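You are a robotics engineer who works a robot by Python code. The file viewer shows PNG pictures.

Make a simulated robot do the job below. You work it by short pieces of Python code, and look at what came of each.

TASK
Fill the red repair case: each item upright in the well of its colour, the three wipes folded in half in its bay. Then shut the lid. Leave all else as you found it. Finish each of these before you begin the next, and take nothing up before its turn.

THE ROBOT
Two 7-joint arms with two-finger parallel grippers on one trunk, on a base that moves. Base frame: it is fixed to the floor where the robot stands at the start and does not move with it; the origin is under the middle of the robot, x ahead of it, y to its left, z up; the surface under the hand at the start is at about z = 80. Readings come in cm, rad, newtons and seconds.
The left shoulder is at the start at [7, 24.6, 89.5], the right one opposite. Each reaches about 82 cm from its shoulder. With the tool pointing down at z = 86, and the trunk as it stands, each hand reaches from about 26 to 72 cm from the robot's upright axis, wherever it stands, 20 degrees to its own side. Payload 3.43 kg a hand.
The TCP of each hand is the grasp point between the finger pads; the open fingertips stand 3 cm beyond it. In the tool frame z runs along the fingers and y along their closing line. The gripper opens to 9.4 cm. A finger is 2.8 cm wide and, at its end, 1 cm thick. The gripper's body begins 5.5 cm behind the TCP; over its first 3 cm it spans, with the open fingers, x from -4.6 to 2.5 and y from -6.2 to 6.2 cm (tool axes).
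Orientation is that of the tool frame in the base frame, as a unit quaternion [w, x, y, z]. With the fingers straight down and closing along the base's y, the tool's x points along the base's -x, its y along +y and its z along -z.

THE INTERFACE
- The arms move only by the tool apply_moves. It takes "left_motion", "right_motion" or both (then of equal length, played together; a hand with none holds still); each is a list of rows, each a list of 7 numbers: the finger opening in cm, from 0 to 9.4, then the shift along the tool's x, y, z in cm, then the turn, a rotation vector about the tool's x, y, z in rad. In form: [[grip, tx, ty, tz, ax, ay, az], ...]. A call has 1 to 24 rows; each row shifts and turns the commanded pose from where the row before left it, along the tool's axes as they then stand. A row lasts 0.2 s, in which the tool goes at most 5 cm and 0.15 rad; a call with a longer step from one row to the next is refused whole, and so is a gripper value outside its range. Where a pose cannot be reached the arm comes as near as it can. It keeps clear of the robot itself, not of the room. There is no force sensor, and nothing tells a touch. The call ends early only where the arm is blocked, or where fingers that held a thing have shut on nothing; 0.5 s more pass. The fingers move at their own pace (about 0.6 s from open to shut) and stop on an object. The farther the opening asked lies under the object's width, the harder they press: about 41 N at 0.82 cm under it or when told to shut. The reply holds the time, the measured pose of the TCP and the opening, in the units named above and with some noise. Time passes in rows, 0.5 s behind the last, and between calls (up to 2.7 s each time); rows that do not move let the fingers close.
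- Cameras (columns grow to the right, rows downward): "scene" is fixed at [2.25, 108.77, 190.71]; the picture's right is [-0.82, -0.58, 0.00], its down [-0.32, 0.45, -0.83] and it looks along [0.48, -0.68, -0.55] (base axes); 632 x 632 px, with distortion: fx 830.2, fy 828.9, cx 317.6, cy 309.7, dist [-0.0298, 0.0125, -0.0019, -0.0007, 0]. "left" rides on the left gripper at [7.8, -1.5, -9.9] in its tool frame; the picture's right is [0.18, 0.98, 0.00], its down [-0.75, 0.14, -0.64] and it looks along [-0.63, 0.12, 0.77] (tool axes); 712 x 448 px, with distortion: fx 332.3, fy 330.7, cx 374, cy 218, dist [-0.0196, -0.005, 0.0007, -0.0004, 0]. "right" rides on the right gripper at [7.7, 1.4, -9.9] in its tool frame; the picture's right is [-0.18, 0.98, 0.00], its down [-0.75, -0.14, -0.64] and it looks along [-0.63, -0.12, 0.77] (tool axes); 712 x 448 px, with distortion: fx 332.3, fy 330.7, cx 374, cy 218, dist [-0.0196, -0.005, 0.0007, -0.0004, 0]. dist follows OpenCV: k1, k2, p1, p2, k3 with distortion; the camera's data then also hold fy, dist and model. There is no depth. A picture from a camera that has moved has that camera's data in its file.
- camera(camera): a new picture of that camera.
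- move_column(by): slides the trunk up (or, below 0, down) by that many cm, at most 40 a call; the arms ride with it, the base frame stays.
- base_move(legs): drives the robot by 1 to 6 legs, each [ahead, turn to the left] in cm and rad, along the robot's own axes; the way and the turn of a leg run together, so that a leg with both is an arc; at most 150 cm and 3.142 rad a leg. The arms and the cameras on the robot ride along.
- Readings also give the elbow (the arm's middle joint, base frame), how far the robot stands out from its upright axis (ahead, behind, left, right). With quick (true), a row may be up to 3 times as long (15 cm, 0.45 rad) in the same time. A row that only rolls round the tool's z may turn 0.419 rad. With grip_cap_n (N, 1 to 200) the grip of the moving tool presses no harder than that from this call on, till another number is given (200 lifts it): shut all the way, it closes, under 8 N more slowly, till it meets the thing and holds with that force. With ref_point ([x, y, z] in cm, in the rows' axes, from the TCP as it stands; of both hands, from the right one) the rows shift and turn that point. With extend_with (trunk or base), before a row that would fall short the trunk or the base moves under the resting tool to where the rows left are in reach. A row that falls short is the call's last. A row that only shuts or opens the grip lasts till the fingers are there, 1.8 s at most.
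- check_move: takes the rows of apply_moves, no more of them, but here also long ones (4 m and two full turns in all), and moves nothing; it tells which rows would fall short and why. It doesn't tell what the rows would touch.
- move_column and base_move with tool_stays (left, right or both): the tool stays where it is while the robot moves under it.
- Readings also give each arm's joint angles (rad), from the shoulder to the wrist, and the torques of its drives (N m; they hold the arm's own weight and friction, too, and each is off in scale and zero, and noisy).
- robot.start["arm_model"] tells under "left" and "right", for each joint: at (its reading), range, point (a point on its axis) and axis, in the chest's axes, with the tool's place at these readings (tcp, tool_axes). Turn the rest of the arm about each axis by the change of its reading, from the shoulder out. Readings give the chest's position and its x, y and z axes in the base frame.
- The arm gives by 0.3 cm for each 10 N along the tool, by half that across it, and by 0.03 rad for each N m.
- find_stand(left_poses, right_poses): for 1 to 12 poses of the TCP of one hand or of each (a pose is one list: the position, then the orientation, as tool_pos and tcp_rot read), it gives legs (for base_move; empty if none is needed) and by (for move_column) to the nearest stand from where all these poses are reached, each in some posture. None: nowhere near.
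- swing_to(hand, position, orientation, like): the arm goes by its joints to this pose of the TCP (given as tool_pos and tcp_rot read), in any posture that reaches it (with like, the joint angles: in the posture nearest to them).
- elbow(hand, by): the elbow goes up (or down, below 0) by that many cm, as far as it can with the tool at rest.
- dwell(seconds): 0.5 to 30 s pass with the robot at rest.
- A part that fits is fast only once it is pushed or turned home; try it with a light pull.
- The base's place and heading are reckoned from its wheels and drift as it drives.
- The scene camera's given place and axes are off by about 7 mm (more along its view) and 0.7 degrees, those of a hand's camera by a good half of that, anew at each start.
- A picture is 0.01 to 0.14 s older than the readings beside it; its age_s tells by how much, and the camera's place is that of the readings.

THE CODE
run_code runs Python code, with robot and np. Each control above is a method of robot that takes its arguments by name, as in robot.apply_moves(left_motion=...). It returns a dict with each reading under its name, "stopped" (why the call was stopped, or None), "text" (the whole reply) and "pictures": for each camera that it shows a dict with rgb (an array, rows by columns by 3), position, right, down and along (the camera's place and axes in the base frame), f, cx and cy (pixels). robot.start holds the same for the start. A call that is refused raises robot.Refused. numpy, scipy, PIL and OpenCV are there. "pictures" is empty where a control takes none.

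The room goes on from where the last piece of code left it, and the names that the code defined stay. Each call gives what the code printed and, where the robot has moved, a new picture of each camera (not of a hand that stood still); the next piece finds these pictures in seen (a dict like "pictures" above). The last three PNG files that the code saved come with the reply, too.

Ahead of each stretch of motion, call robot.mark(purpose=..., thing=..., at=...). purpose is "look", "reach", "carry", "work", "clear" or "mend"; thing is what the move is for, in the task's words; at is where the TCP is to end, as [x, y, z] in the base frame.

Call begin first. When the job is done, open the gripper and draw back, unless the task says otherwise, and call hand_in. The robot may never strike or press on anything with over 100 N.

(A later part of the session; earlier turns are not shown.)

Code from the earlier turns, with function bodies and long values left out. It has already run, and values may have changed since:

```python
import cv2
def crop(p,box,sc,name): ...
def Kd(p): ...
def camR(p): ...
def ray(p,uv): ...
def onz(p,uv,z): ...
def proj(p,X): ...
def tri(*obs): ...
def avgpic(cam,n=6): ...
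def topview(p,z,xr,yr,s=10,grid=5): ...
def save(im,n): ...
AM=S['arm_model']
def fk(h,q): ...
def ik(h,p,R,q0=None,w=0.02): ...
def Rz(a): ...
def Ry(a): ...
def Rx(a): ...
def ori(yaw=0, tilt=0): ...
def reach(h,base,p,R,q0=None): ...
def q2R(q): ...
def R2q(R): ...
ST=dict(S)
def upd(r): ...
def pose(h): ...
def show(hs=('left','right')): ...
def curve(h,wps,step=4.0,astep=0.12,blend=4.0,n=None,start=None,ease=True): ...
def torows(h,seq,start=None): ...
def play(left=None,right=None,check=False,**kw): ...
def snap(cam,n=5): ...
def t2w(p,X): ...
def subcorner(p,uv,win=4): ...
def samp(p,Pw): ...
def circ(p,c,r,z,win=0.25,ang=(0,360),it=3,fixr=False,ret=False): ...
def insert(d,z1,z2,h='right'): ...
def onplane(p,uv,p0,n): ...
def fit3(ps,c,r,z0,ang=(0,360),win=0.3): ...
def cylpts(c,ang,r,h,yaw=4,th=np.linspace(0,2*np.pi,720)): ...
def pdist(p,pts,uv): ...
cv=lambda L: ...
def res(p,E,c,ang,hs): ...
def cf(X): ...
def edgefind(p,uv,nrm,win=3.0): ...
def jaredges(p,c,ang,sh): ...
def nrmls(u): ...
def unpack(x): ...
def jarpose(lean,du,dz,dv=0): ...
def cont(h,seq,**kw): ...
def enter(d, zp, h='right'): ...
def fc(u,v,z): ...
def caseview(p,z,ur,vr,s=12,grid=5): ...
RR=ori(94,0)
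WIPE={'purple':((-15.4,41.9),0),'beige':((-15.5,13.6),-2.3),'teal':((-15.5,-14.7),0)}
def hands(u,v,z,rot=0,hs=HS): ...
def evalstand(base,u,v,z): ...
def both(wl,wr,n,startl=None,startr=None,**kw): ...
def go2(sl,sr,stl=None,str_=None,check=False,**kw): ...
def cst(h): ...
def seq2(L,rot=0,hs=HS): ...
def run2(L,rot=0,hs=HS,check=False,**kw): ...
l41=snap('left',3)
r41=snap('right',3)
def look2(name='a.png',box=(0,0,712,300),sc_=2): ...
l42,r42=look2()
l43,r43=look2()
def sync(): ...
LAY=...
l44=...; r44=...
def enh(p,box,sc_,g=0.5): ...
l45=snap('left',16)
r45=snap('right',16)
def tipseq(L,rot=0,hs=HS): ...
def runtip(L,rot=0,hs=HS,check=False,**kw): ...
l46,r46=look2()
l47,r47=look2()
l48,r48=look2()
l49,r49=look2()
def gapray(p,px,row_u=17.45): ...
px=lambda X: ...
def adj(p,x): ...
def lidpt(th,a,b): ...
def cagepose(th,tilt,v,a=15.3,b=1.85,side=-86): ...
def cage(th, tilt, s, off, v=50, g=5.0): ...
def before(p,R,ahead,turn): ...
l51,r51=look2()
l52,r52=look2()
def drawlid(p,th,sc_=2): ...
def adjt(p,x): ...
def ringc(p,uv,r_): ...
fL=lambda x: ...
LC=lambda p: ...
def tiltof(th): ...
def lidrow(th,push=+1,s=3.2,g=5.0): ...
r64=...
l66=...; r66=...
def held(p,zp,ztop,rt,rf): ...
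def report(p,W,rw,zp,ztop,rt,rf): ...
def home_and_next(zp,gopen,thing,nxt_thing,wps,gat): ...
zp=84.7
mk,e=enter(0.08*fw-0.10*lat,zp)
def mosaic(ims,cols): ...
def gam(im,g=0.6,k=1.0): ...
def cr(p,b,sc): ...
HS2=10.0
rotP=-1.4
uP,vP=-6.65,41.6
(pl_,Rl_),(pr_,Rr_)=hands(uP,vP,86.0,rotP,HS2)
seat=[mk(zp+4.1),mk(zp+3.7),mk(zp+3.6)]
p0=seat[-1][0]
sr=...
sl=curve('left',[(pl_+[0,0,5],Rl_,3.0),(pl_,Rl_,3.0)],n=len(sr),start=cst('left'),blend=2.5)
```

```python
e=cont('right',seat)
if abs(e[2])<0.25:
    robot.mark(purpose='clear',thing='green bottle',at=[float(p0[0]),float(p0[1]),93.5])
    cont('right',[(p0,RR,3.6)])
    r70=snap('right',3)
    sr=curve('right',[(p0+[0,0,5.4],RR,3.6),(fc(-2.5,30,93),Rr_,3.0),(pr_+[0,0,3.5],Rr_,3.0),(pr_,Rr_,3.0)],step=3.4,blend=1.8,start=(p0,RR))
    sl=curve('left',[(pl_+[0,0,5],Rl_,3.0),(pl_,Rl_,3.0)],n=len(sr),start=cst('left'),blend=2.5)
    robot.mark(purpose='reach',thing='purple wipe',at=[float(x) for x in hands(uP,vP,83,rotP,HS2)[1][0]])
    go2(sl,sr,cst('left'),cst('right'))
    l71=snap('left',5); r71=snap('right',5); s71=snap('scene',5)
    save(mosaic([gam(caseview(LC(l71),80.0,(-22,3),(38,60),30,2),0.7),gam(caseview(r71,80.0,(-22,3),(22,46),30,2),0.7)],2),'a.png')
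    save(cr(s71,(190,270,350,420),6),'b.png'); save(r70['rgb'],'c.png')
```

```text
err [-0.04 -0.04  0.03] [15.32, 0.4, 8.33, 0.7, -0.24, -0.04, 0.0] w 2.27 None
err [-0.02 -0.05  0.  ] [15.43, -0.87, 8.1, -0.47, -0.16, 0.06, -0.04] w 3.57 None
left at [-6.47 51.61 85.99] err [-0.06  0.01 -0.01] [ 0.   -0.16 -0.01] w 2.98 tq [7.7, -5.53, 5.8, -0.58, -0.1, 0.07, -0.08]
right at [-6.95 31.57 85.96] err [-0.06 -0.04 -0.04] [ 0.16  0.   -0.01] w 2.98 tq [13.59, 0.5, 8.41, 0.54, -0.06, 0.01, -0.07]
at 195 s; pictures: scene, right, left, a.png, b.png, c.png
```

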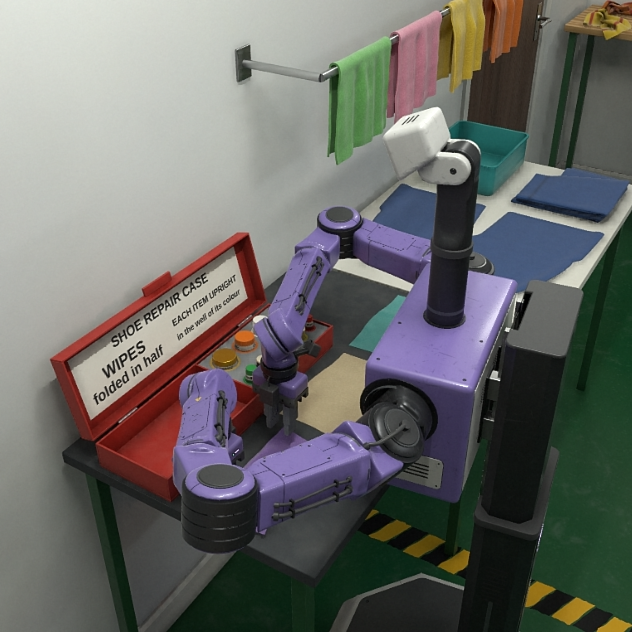

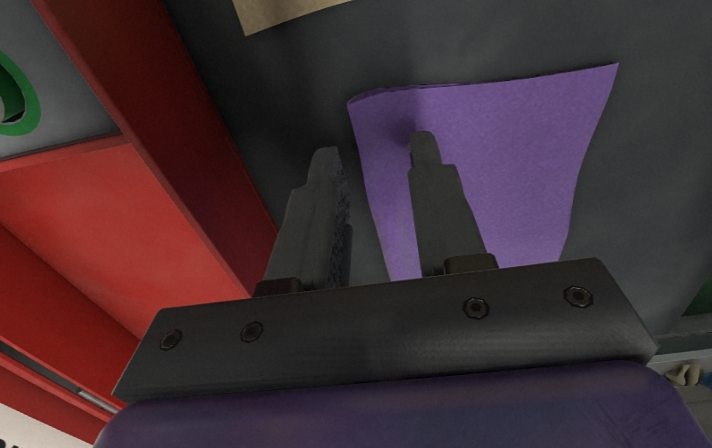

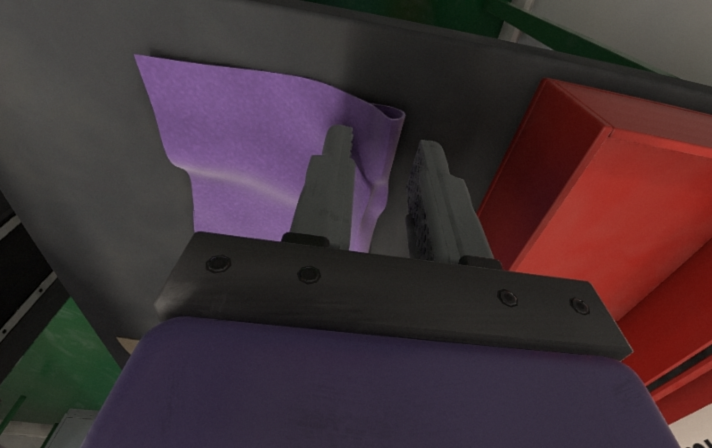

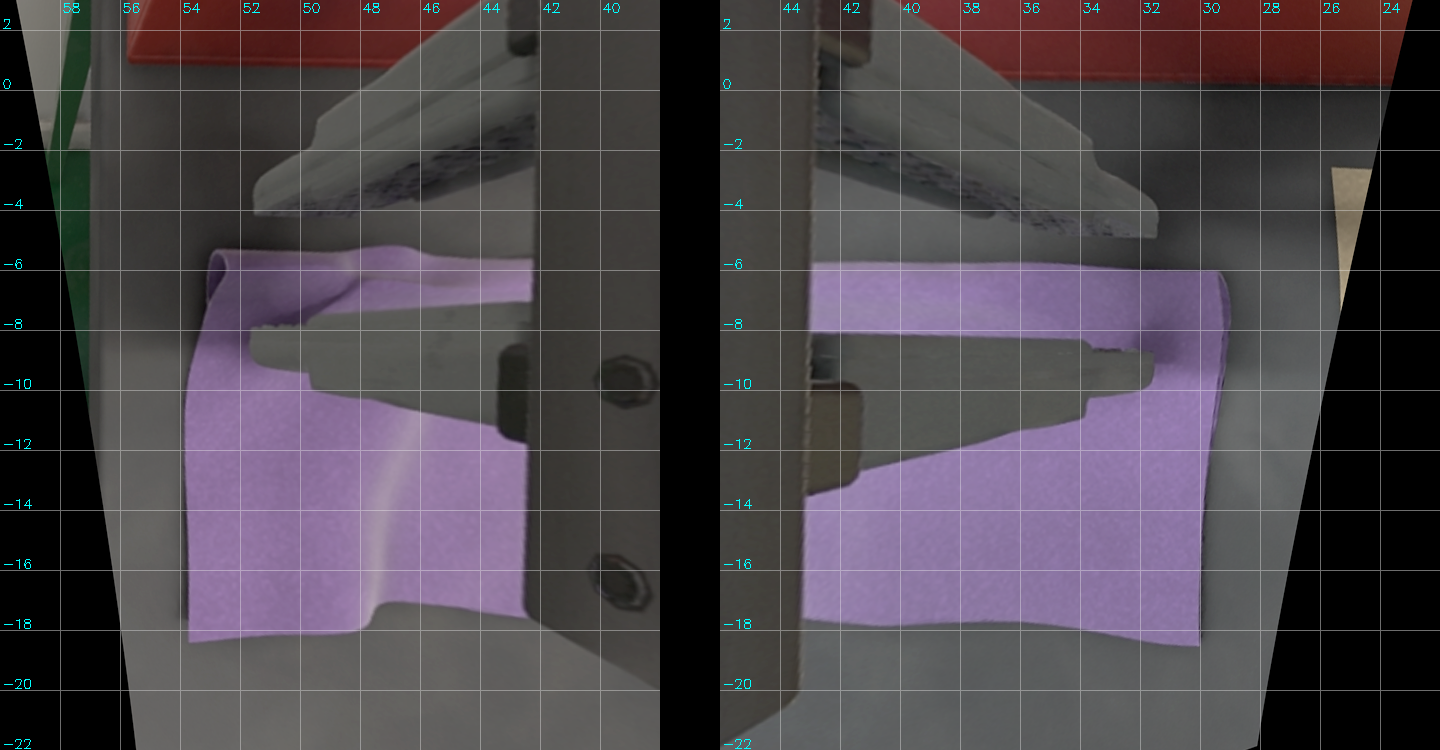

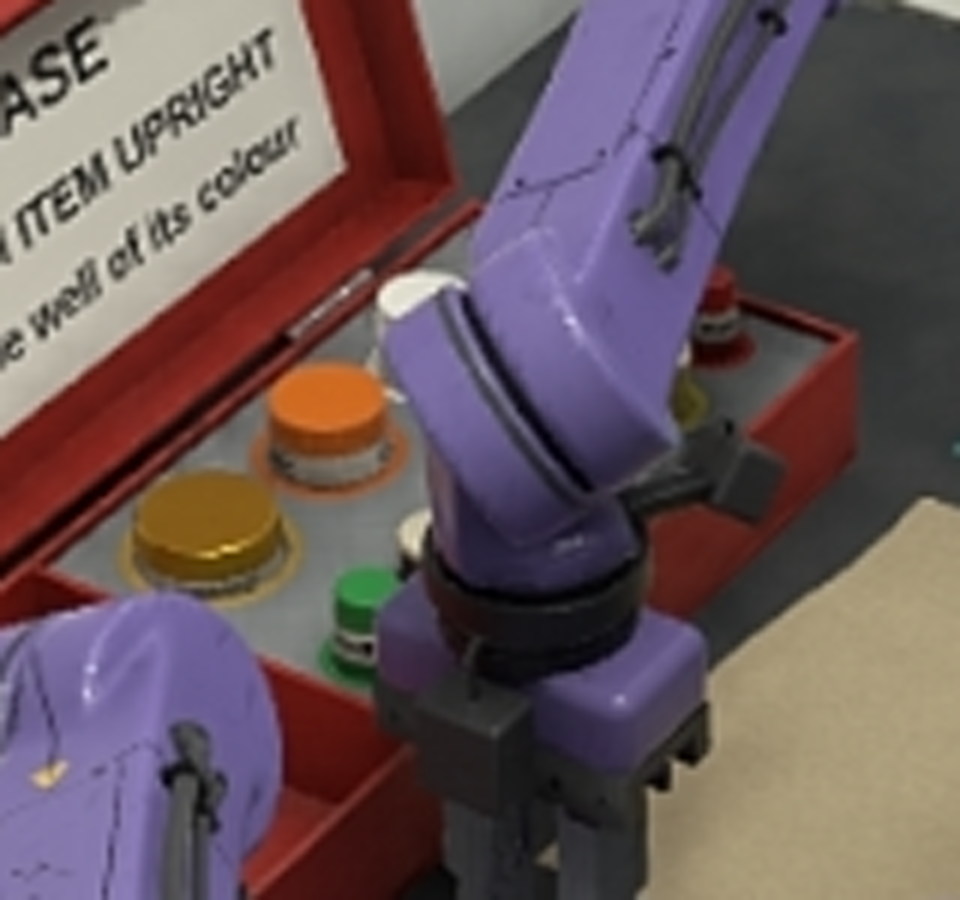

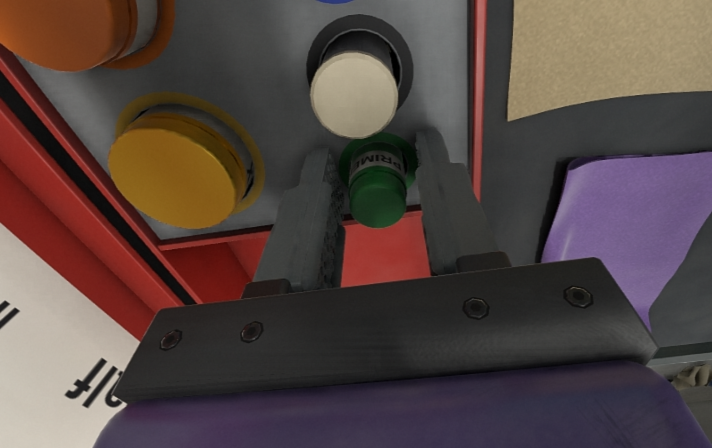

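```python
uP=-6.55
es=run2([(uP,vP,84.4,3.0),(uP,vP,83.4,3.0),(uP,vP,83.0,3.0)],rotP,HS2)
l72=snap('left',4); r72=snap('right',4)
save(mosaic([gam(cr(l72,(230,20,530,240),3),0.7),gam(cr(r72,(230,20,530,240),3),0.7)],2),'a.png')
```

```text
left at [-6.31 51.56 83.24] err [-0.   -0.04  0.24] [ 0.09 -0.24 -0.01] w 2.98 tq [6.22, -5.14, 4.28, 0.76, -0.15, 0.27, -0.08]
right at [-6.83 31.55 83.23] err [-0.03 -0.05  0.23] [ 0.16  0.   -0.01] w 2.96 tq [11.14, -0.61, 5.74, 0.49, -0.12, 0.14, -0.04]
at 195 s; pictures: scene, right, left, a.png
```

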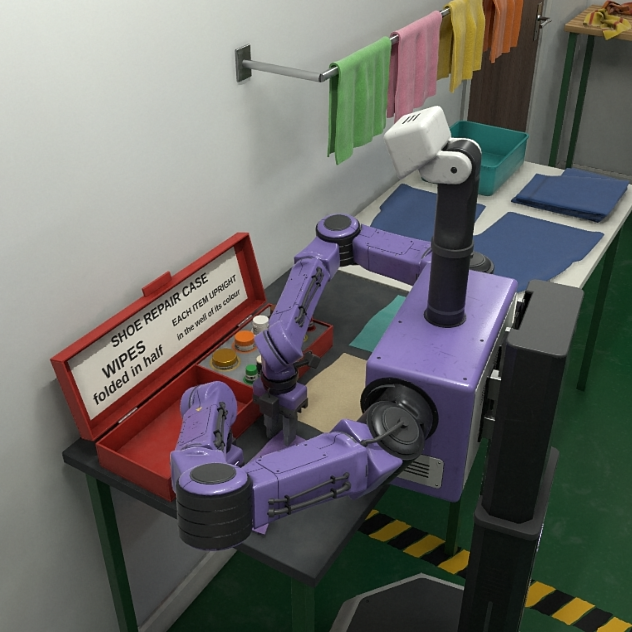

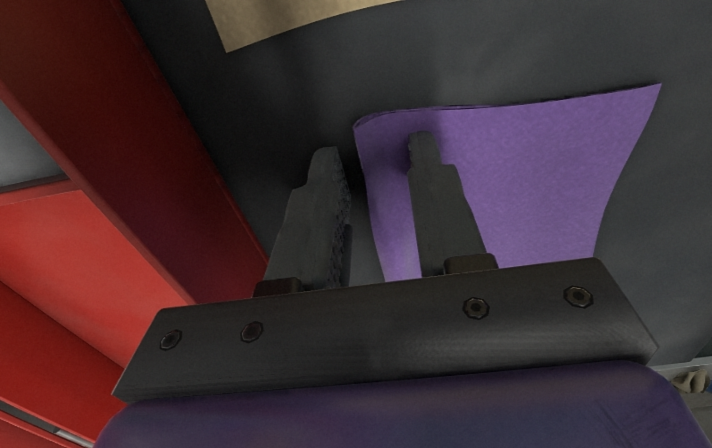

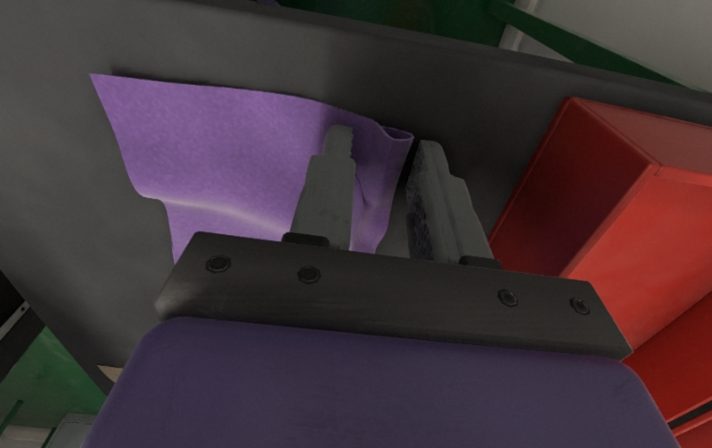

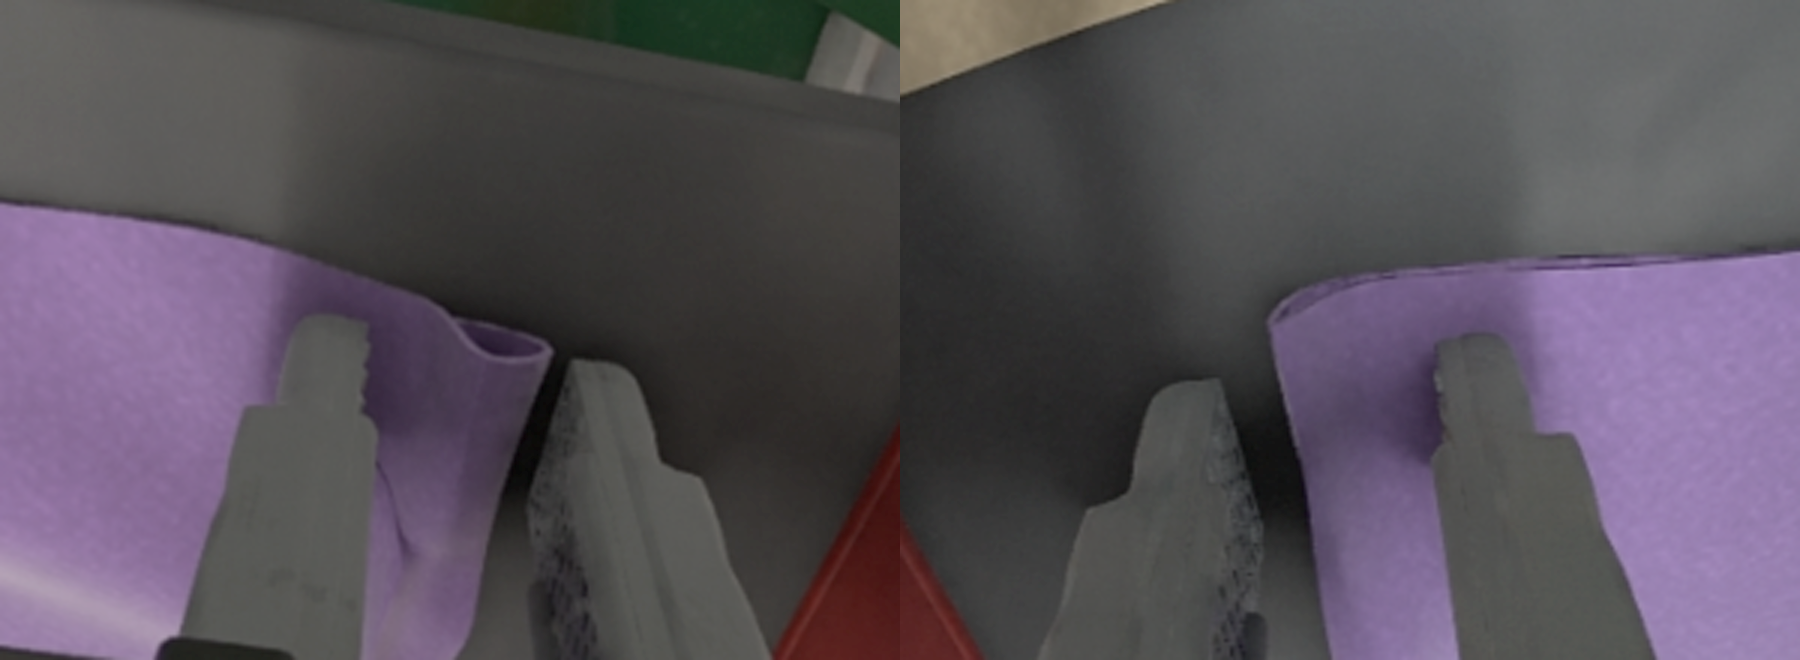

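```python
es=run2([(uP,vP,83.05,2.2),(uP,vP,83.05,1.4),(uP,vP,83.05,0.0),(uP,vP,83.05,0.0)],rotP,HS2,grip_cap_n=200)
l73=snap('left',4); r73=snap('right',4)
save(mosaic([gam(cr(l73,(230,20,530,240),3),0.7),gam(cr(r73,(230,20,530,240),3),0.7)],2),'a.png')
```

```text
left at [-6.3  51.53 83.39] err [ 0.01 -0.07  0.34] [ 0.16  0.   -0.17] w 0.7 tq [6.19, -4.66, 3.94, 0.84, -0.16, 0.15, -0.05]
right at [-6.94 31.56 83.22] err [-0.14 -0.05  0.17] [-0.08 -0.24 -0.01] w 0.35 tq [11.82, -0.33, 6.13, 0.45, -0.2, 0.02, -0.04]
at 202 s; pictures: scene, right, left, a.png
```

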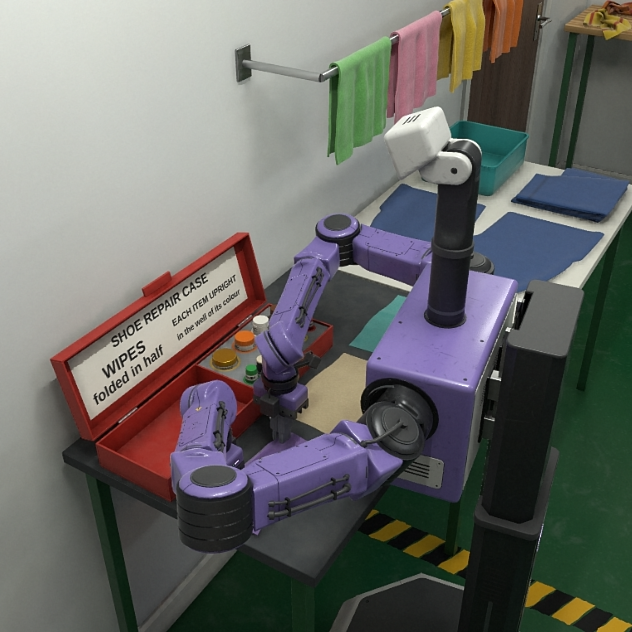

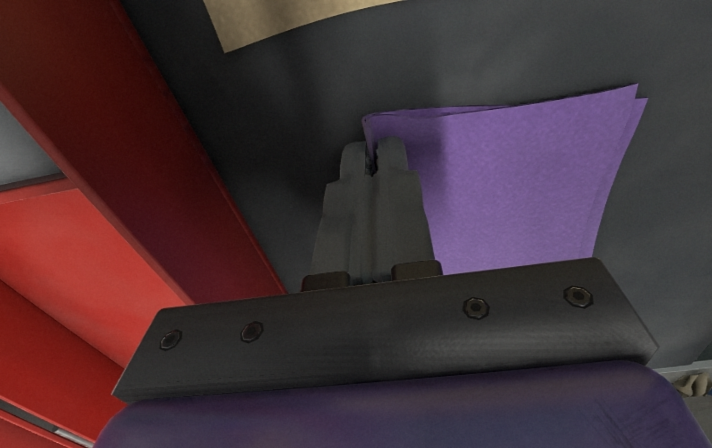

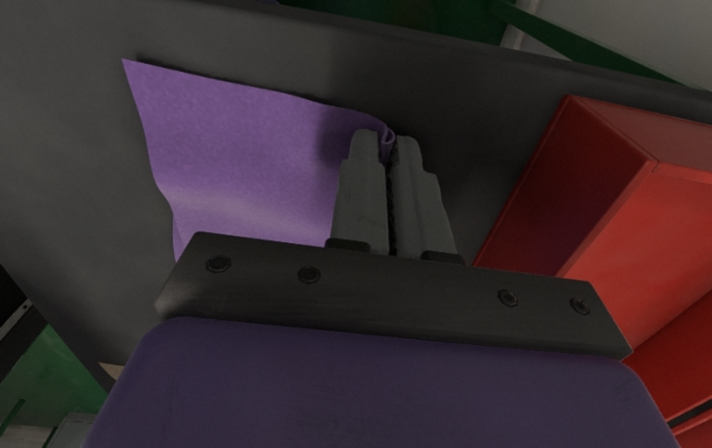

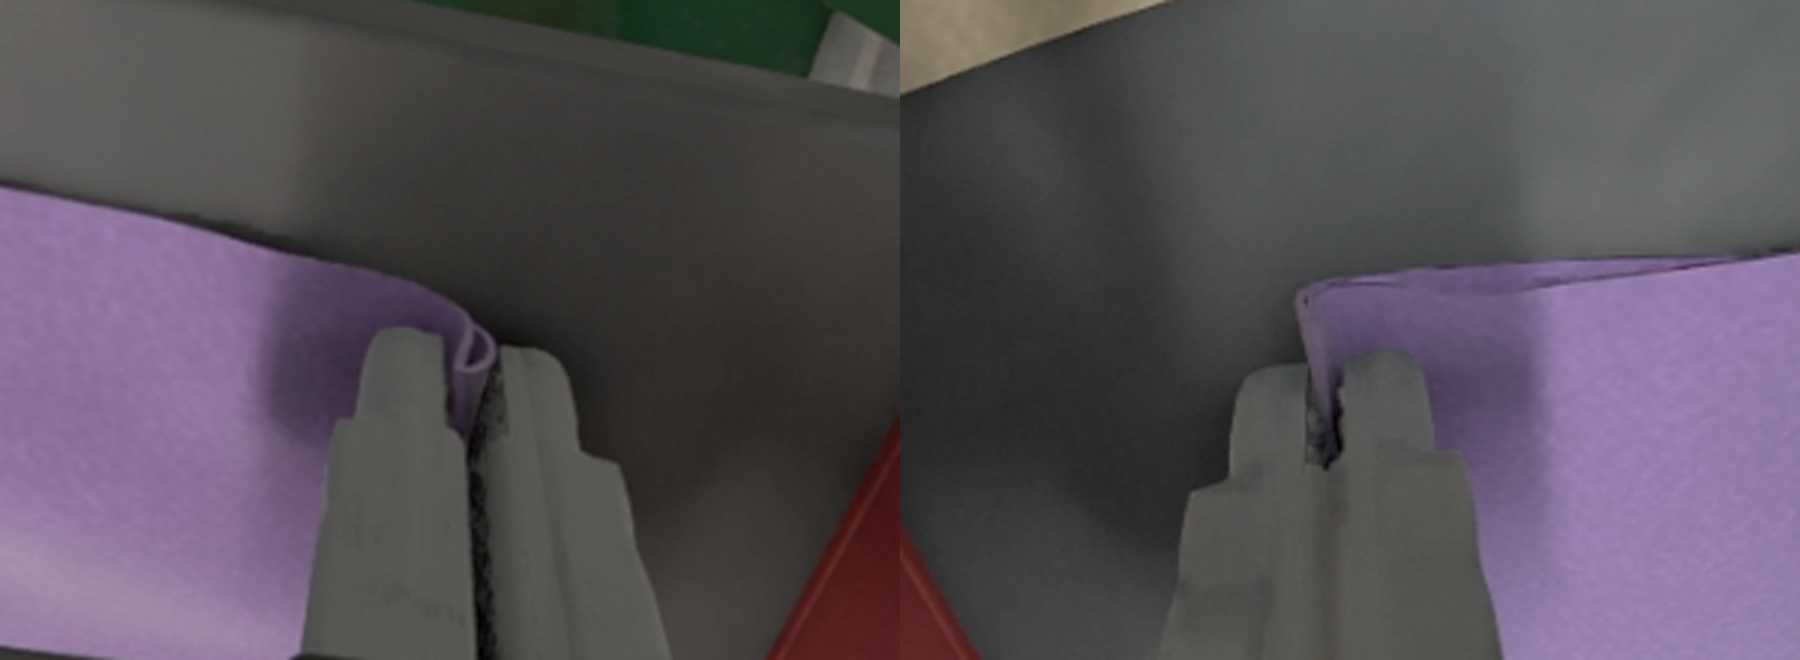

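```python
robot.mark(purpose='carry',thing='purple wipe',at=[float(x) for x in hands(13.8,41.1,84.8,-1,HS2)[1][0]])
L=[(uP,vP,83.5,0),(uP-0.1,vP,84.1,0),(uP-0.4,vP,85.6,0),(uP-0.9,vP-0.1,88.0,0),(uP-1.4,vP-0.2,90.6,0),(uP-1.7,vP-0.3,93.0,0),(uP-1.7,vP-0.4,94.7,0),(uP-1.5,vP-0.4,95.4,0)]
if run2(L,-1.2,HS2+0.1,check=True):
    es=run2(L,-1.2,HS2+0.1)
    l74=snap('left',4); r74=snap('right',4)
    save(mosaic([gam(cr(l74,(230,0,530,220),3),0.7),gam(cr(r74,(230,0,530,220),3),0.7)],2),'a.png')
    s74=snap('scene',4); save(cr(s74,(160,330,340,540),5),'b.png')
```

```text
every row is in reach
left at [-7.85 51.3  95.45] err [-0.01  0.    0.05] [-0.    0.16  0.28] w 0.26 tq [7.08, -6.94, 5.5, -2.95, -0.2, -0.01, -0.07]
right at [-8.3  31.07 95.42] err [-0.04 -0.03  0.02] [-0.16 -0.17 -0.21] w 0.22 tq [13.5, 1.37, 8.19, -1.11, -0.15, -0.04, -0.13]
at 205 s; pictures: scene, right, left, a.png, b.png
```

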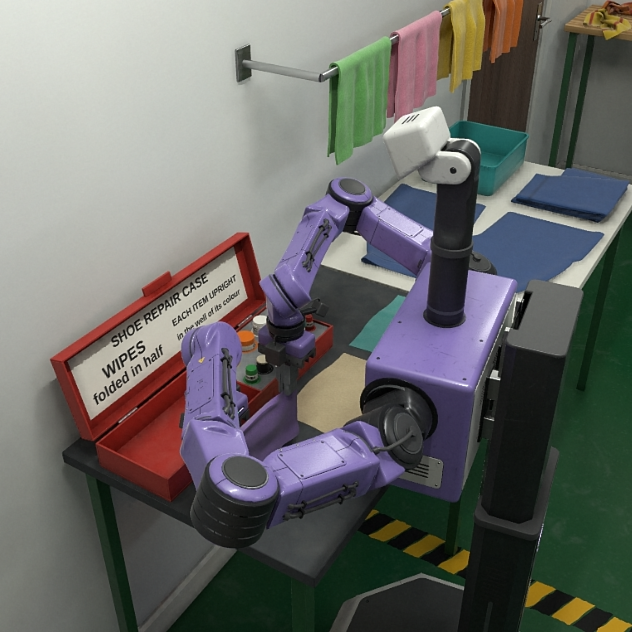

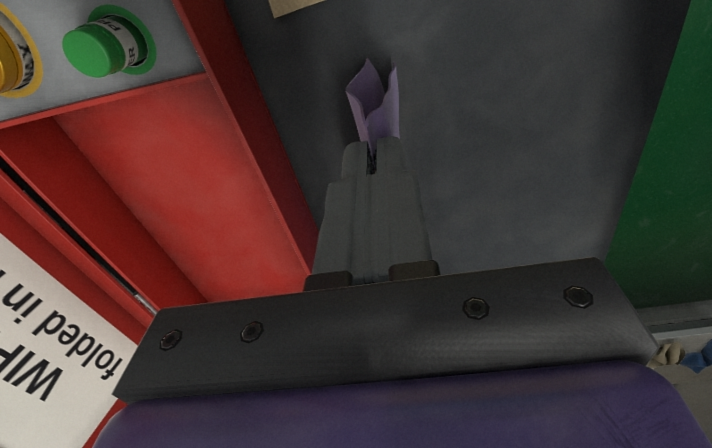

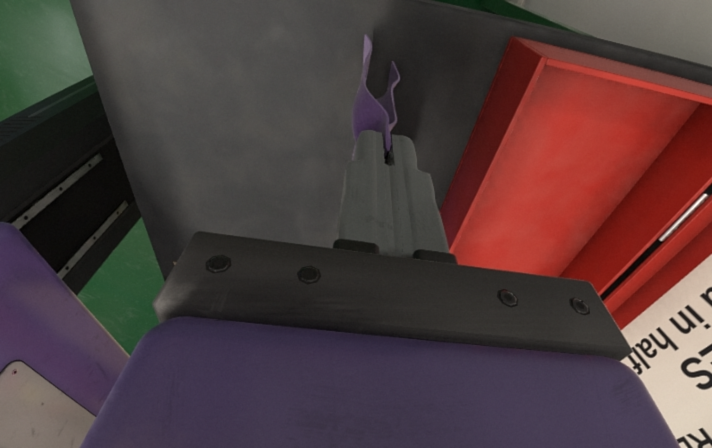

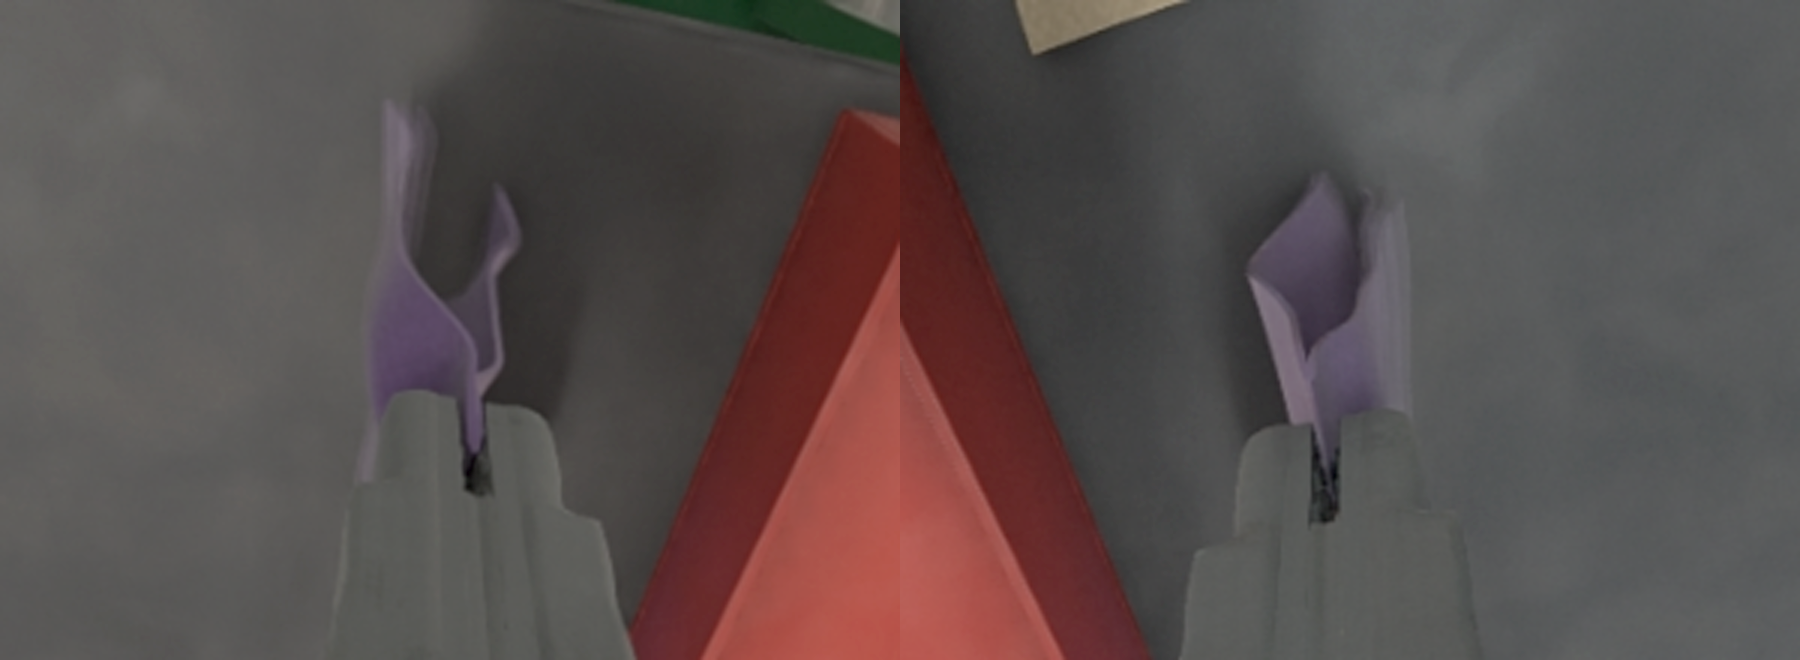

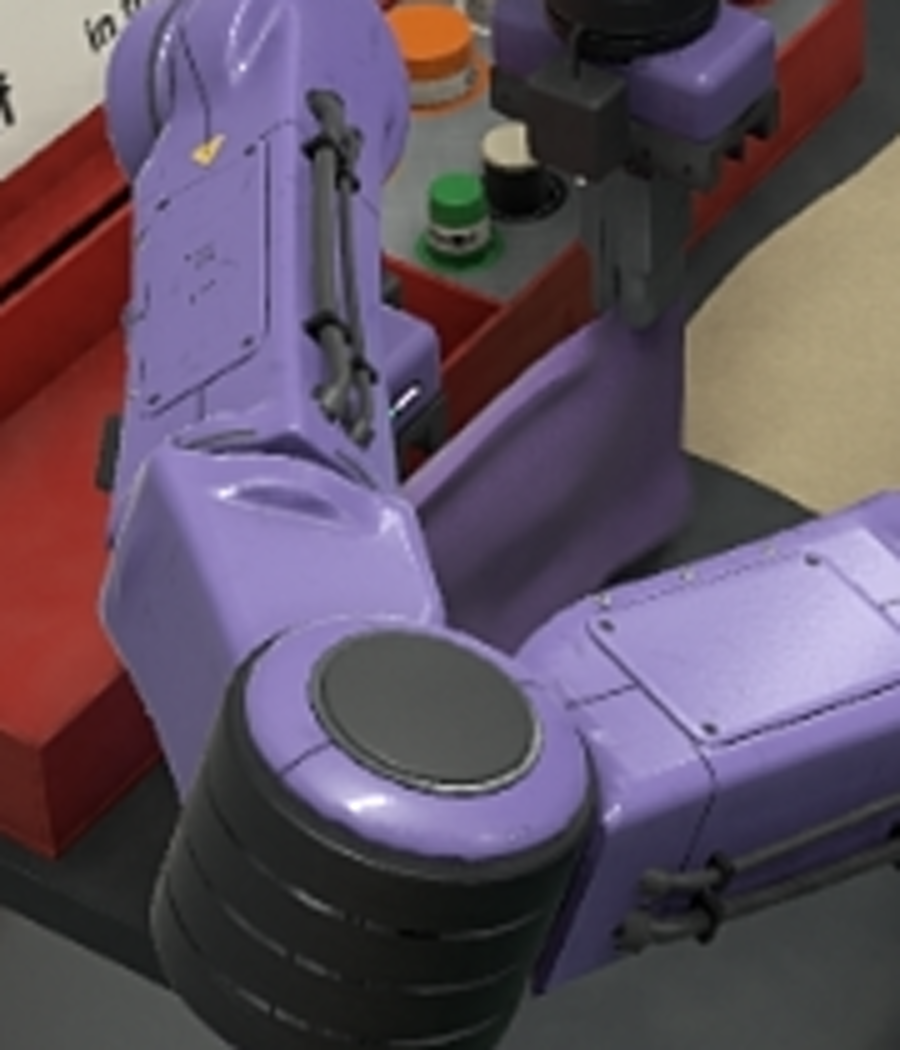

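```python
Lc=LC(l74)
for nm,p,pxs,v in (('L',Lc,[(367,35),(394,62)],53.8),('R',r74,[(370,57),(395,66)],28.9)):
    for px in pxs:
        a=onz(p,px,81); d=a-p['position']; c0=cf(p['position']); c1=cf(a); t=(v-c0[1])/(c1[1]-c0[1]); print(nm,px,c0+t*(c1-c0))
save(mosaic([caseview(Lc,85.8,(-3,22),(38,60),30,2),caseview(r74,85.8,(-3,22),(22,44),30,2)],2),'a.png')
```

```text
L (367, 35) [-9.06 53.8  78.95]
L (394, 62) [-7.36 53.8  84.98]
R (370, 57) [-8.42 28.9  81.54]
R (395, 66) [-9.95 28.9  84.85]
at 205 s; pictures: a.png
```

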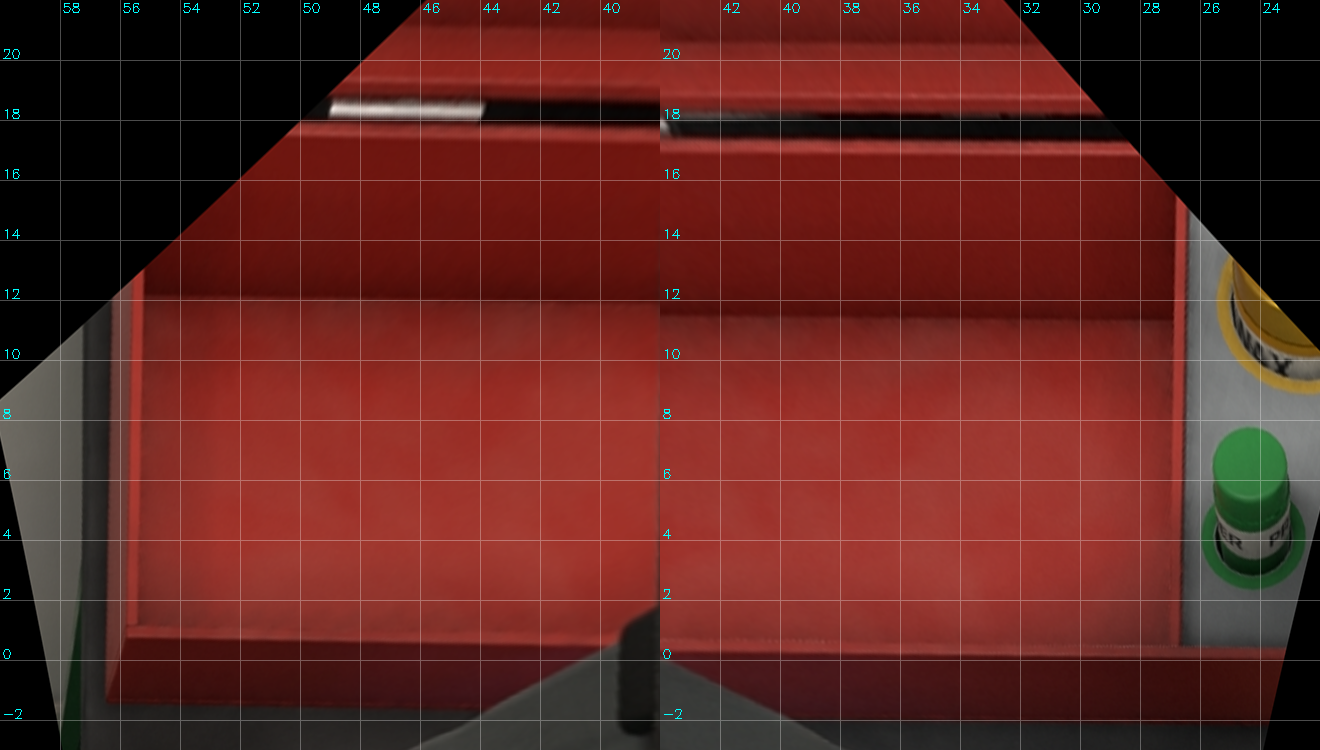

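```python
def layrows(dz=0,du=0.6,v=41.05):
    return [(u+du,v,z+dz*w,0) for (u,z,w) in [(-4.2,93.8,0),(-1.2,92.8,0),(1.5,91.6,0.2),(4,90.4,0.4),(6.2,89.2,0.6),(8.1,88,0.8),(9.6,86.9,1),(10.8,86.1,1),(11.8,85.5,1),(12.6,85.1,1),(13.2,84.8,1)]]
L=[(-6.3,41.15,94.8,0)]+layrows()
if run2(L,-1.3,HS2+0.1,check=True):
    es=run2(L,-1.3,HS2+0.1)
    l75=snap('left',4); r75=snap('right',4)
    save(mosaic([gam(caseview(LC(l75),80.8,(-1,20),(38,58),32,2),0.7),gam(caseview(r75,80.8,(-1,20),(24,44),32,2),0.7)],2),'a.png')
```

```text
every row is in reach
left at [14.01 51.12 84.82] err [-0.02 -0.03  0.02] [-0.    0.16 -0.11] w 0.26 tq [14.02, -1.85, 6.05, -2.19, -0.38, 0.05, -0.02]
right at [13.52 30.9  84.82] err [-0.05 -0.05  0.02] [-0.16 -0.   -0.11] w 0.22 tq [17.86, -0.36, 8.27, -0.28, -0.31, 0.01, -0.11]
at 209 s; pictures: scene, right, left, a.png
```

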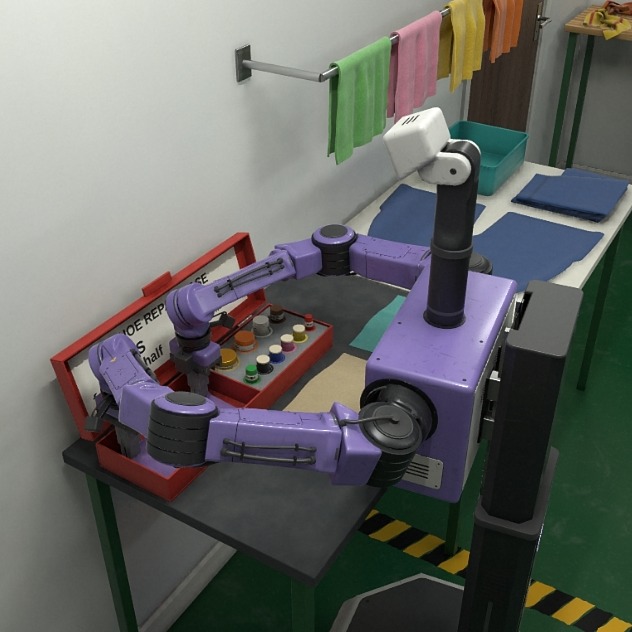

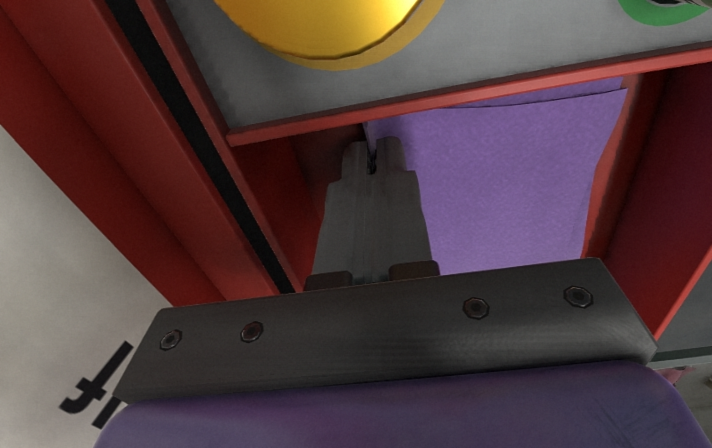

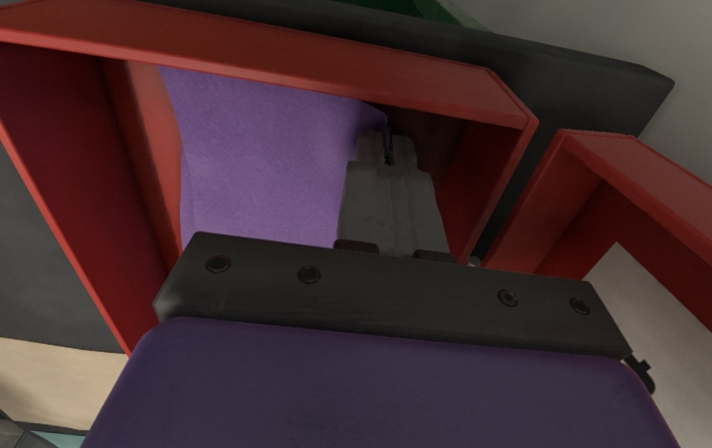

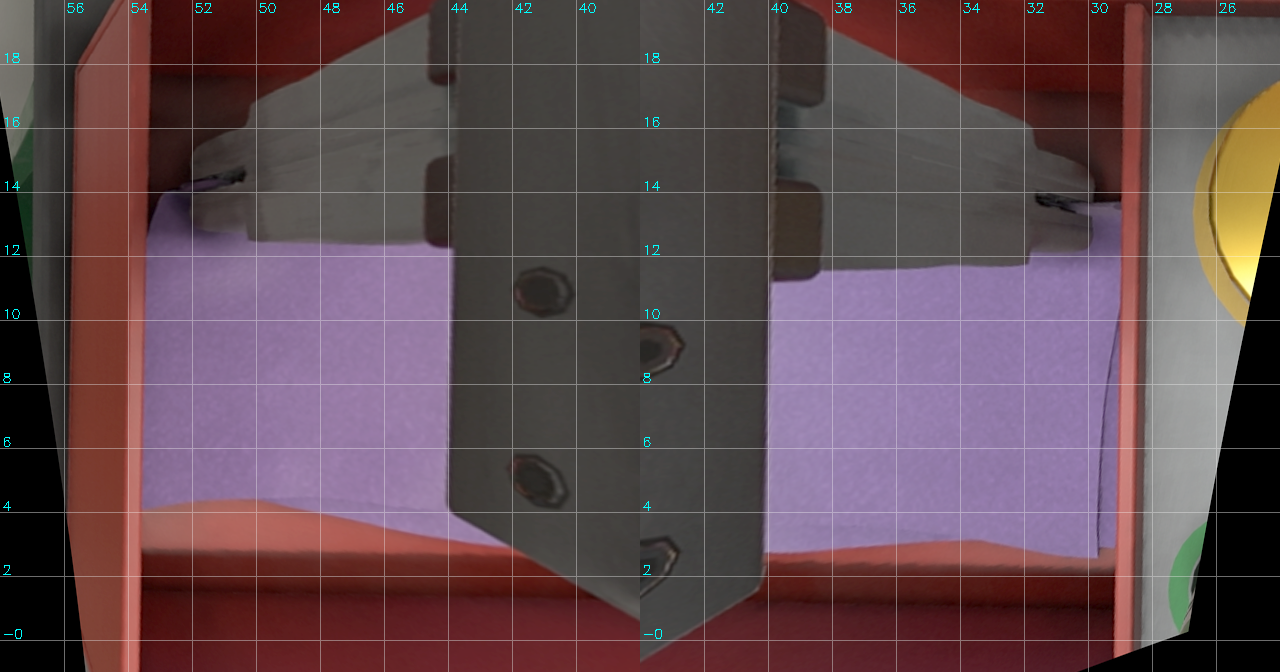

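```python
print(WIPE); show(['left','right'])
```

```text
{'purple': ((-15.4, 41.9), 0), 'beige': ((-15.5, 13.6), -2.3), 'teal': ((-15.5, -14.7), 0)}
left [97.18 34.88 84.82] z-axis [-0. -0. -1.] y-axis [ 1.    0.04 -0.  ] w 0.26 q [ 1.87  0.59  1.05  1.44 -0.83 -1.51 -0.56] elb [67.9, 48.6, 112.9]
right [98.1  14.68 84.82] z-axis [ 0. -0. -1.] y-axis [-1.   -0.04  0.  ] w 0.22 q [ 1.52  0.25  1.55  1.33 -1.02 -1.85  0.27] elb [86.2, -16.6, 105.5]
t 208.8 stopped None chest [45.1, 4.04, 106.86] base [44.77, 4.05, 0.21] out [63.0, 27.0, 47.0, 35.0]
at 209 s; pictures: none, as the robot has not moved
```

```python
for h in('left','right'):
    _,_,pts=fk(h,np.array(ST[h+'_joints']) if h+'_joints' in ST else np.array(AM[h]['at'])); print(h,pts[1],pts[5]-fk(h,np.array(AM[h]['at']))[0], AM[h]['range'])
print(ST.keys())
def sw(h,base,p):
    bx,by,hd,cz=base; s=fk(h,np.array(AM[h]['at']))[2][1]
    S=Rz(hd)@s+[bx,by,cz]; return np.linalg.norm(p+[0,0,WL]-S)
h='left'; a,b,pts=fk(h,np.array(AM[h]['at'])); WL=np.linalg.norm(pts[5]-a); print('WL',WL)
SH={h:fk(h,np.array(AM[h]['at']))[2][1] for h in('left','right')}
def dists(base,u,v,z):
    bx,by,hd,cz=base; o=[]
    for h,(p,R) in zip(('left','right'),hands(u,v,z,0,10)):
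        o.append(np.linalg.norm(p+[0,0,WL]-(Rz(hd)@SH[h]+[bx,by,cz])))
    return o
for nm,tg in (('beige',[(-16,13.6,83),(-16,13.6,95),(13.8,41,85.3)]),('teal',[(-16,-14.7,83),(-16,-14.7,95),(13.8,41,85.8)])):
    best=[]
    for bx in np.arange(30,47,1.):
        for by in np.arange(-6,4.3,2.):
            for hd in range(-20,35,2):
                for cz in (100,107,114,121):
                    d=np.array([dists((bx,by,hd,cz),*t) for t in tg]); best.append((min(d.min()-26,61-d.max()),bx,by,hd,cz,d.round(1).tolist()))
    best.sort(key=lambda x:-x[0]); print(nm); [print(b) for b in best[:5]]
```

```text
left [ 6.99 24.63  0.01] [-0.01 -0.01 19.  ] [[-1.15192, 2.96706], [-0.40143, 2.56563], [-2.56563, 2.56563], [0.03491, 2.51327], [-2.86234, 2.86234], [-2.86234, 2.86234], [-3.00197, 3.00197]]
right [  6.99 -24.63   0.01] [ 0.  0. 19.] [[-1.15192, 2.96706], [-0.40143, 2.56563], [-2.56563, 2.56563], [0.03491, 2.51327], [-2.86234, 2.86234], [-2.86234, 2.86234], [-3.00197, 3.00197]]
dict_keys(['stopped', 'text', 't', 'left_tool_pos', 'left_tcp_rot', 'left_gripper_width', 'left_joint angles', 'left_joint torques', 'left_elbow', 'right_tool_pos', 'right_tcp_rot', 'right_gripper_width', 'right_joint angles', 'right_joint torques', 'right_elbow', 'trunk travel left (down, up)', 'robot x, y, heading', 'stands out', 'chest position', 'chest axes', 'pictures', 'arm_model', "right joints allow a turn about the tool's z of", 'stopped in row 6 (right hand)', "left joints allow a turn about the tool's z of"])
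WL 19.00000526315717
beige
(np.float64(-1.2310298812675455), np.float64(34.0), np.float64(4.0), 12, 107, [[41.6, 25.4], [41.9, 25.9], [61.5, 62.2]])
(np.float64(-1.278782725157697), np.float64(35.0), np.float64(4.0), 10, 107, [[40.0, 25.3], [40.3, 25.8], [59.7, 62.3]])
(np.float64(-1.3198295389791213), np.float64(34.0), np.float64(4.0), 12, 100, [[41.3, 25.0], [43.6, 28.6], [61.6, 62.3]])
(np.float64(-1.3257018689993956), np.float64(36.0), np.float64(4.0), 8, 107, [[38.5, 25.2], [38.8, 25.7], [57.8, 62.3]])
(np.float64(-1.3675143918017696), np.float64(35.0), np.float64(4.0), 10, 100, [[39.8, 24.9], [42.1, 28.5], [59.8, 62.4]])
teal
(np.float64(3.9709417019219906), np.float64(45.0), np.float64(4.0), 4, 107, [[56.2, 30.0], [56.4, 30.4], [47.1, 56.7]])
(np.float64(3.6995320546978228), np.float64(45.0), np.float64(4.0), 6, 107, [[56.7, 29.7], [56.9, 30.1], [48.0, 55.9]])
(np.float64(3.6990703089836074), np.float64(44.0), np.float64(4.0), 6, 107, [[57.1, 30.3], [57.3, 30.7], [49.0, 56.7]])
(np.float64(3.654868806861618), np.float64(46.0), np.float64(4.0), 2, 107, [[55.4, 29.7], [55.6, 30.1], [45.3, 56.8]])
(np.float64(3.5492368620845802), np.float64(45.0), np.float64(4.0), 4, 114, [[57.3, 31.9], [56.0, 29.5], [48.0, 57.4]])
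at 209 s; pictures: none, as the robot has not moved
```

```python
robot.mark(purpose='clear',thing='purple wipe',at=[float(x) for x in hands(12,41.05,93,-1.3,HS2)[1][0]])
es=run2([(13.8,41.05,84.8,2.1),(13.8,41.05,85.8,2.1),(13.7,41.05,88.2,2.1),(13.1,41.05,91.0,2.1),(12.2,41.05,92.6,2.1)],-1.3,HS2+0.1)
l76=snap('left',5); r76=snap('right',5)
save(mosaic([gam(caseview(LC(l76),80.8,(-1,20),(38,58),32,2),0.7),gam(caseview(r76,80.8,(-1,20),(24,44),32,2),0.7)],2),'a.png')
```

```text
left at [12.41 51.13 92.58] err [-0.02 -0.02 -0.02] [-0.    0.16 -0.27] w 2.05 tq [13.43, -2.79, 6.05, -3.26, -0.07, -0.04, -0.12]
right at [11.95 30.91 92.62] err [-0.02 -0.04  0.02] [-0.24 -0.09 -0.11] w 2.11 tq [17.7, -0.41, 8.46, -0.61, -0.08, -0.12, -0.11]
at 211 s; pictures: scene, right, left, a.png
```

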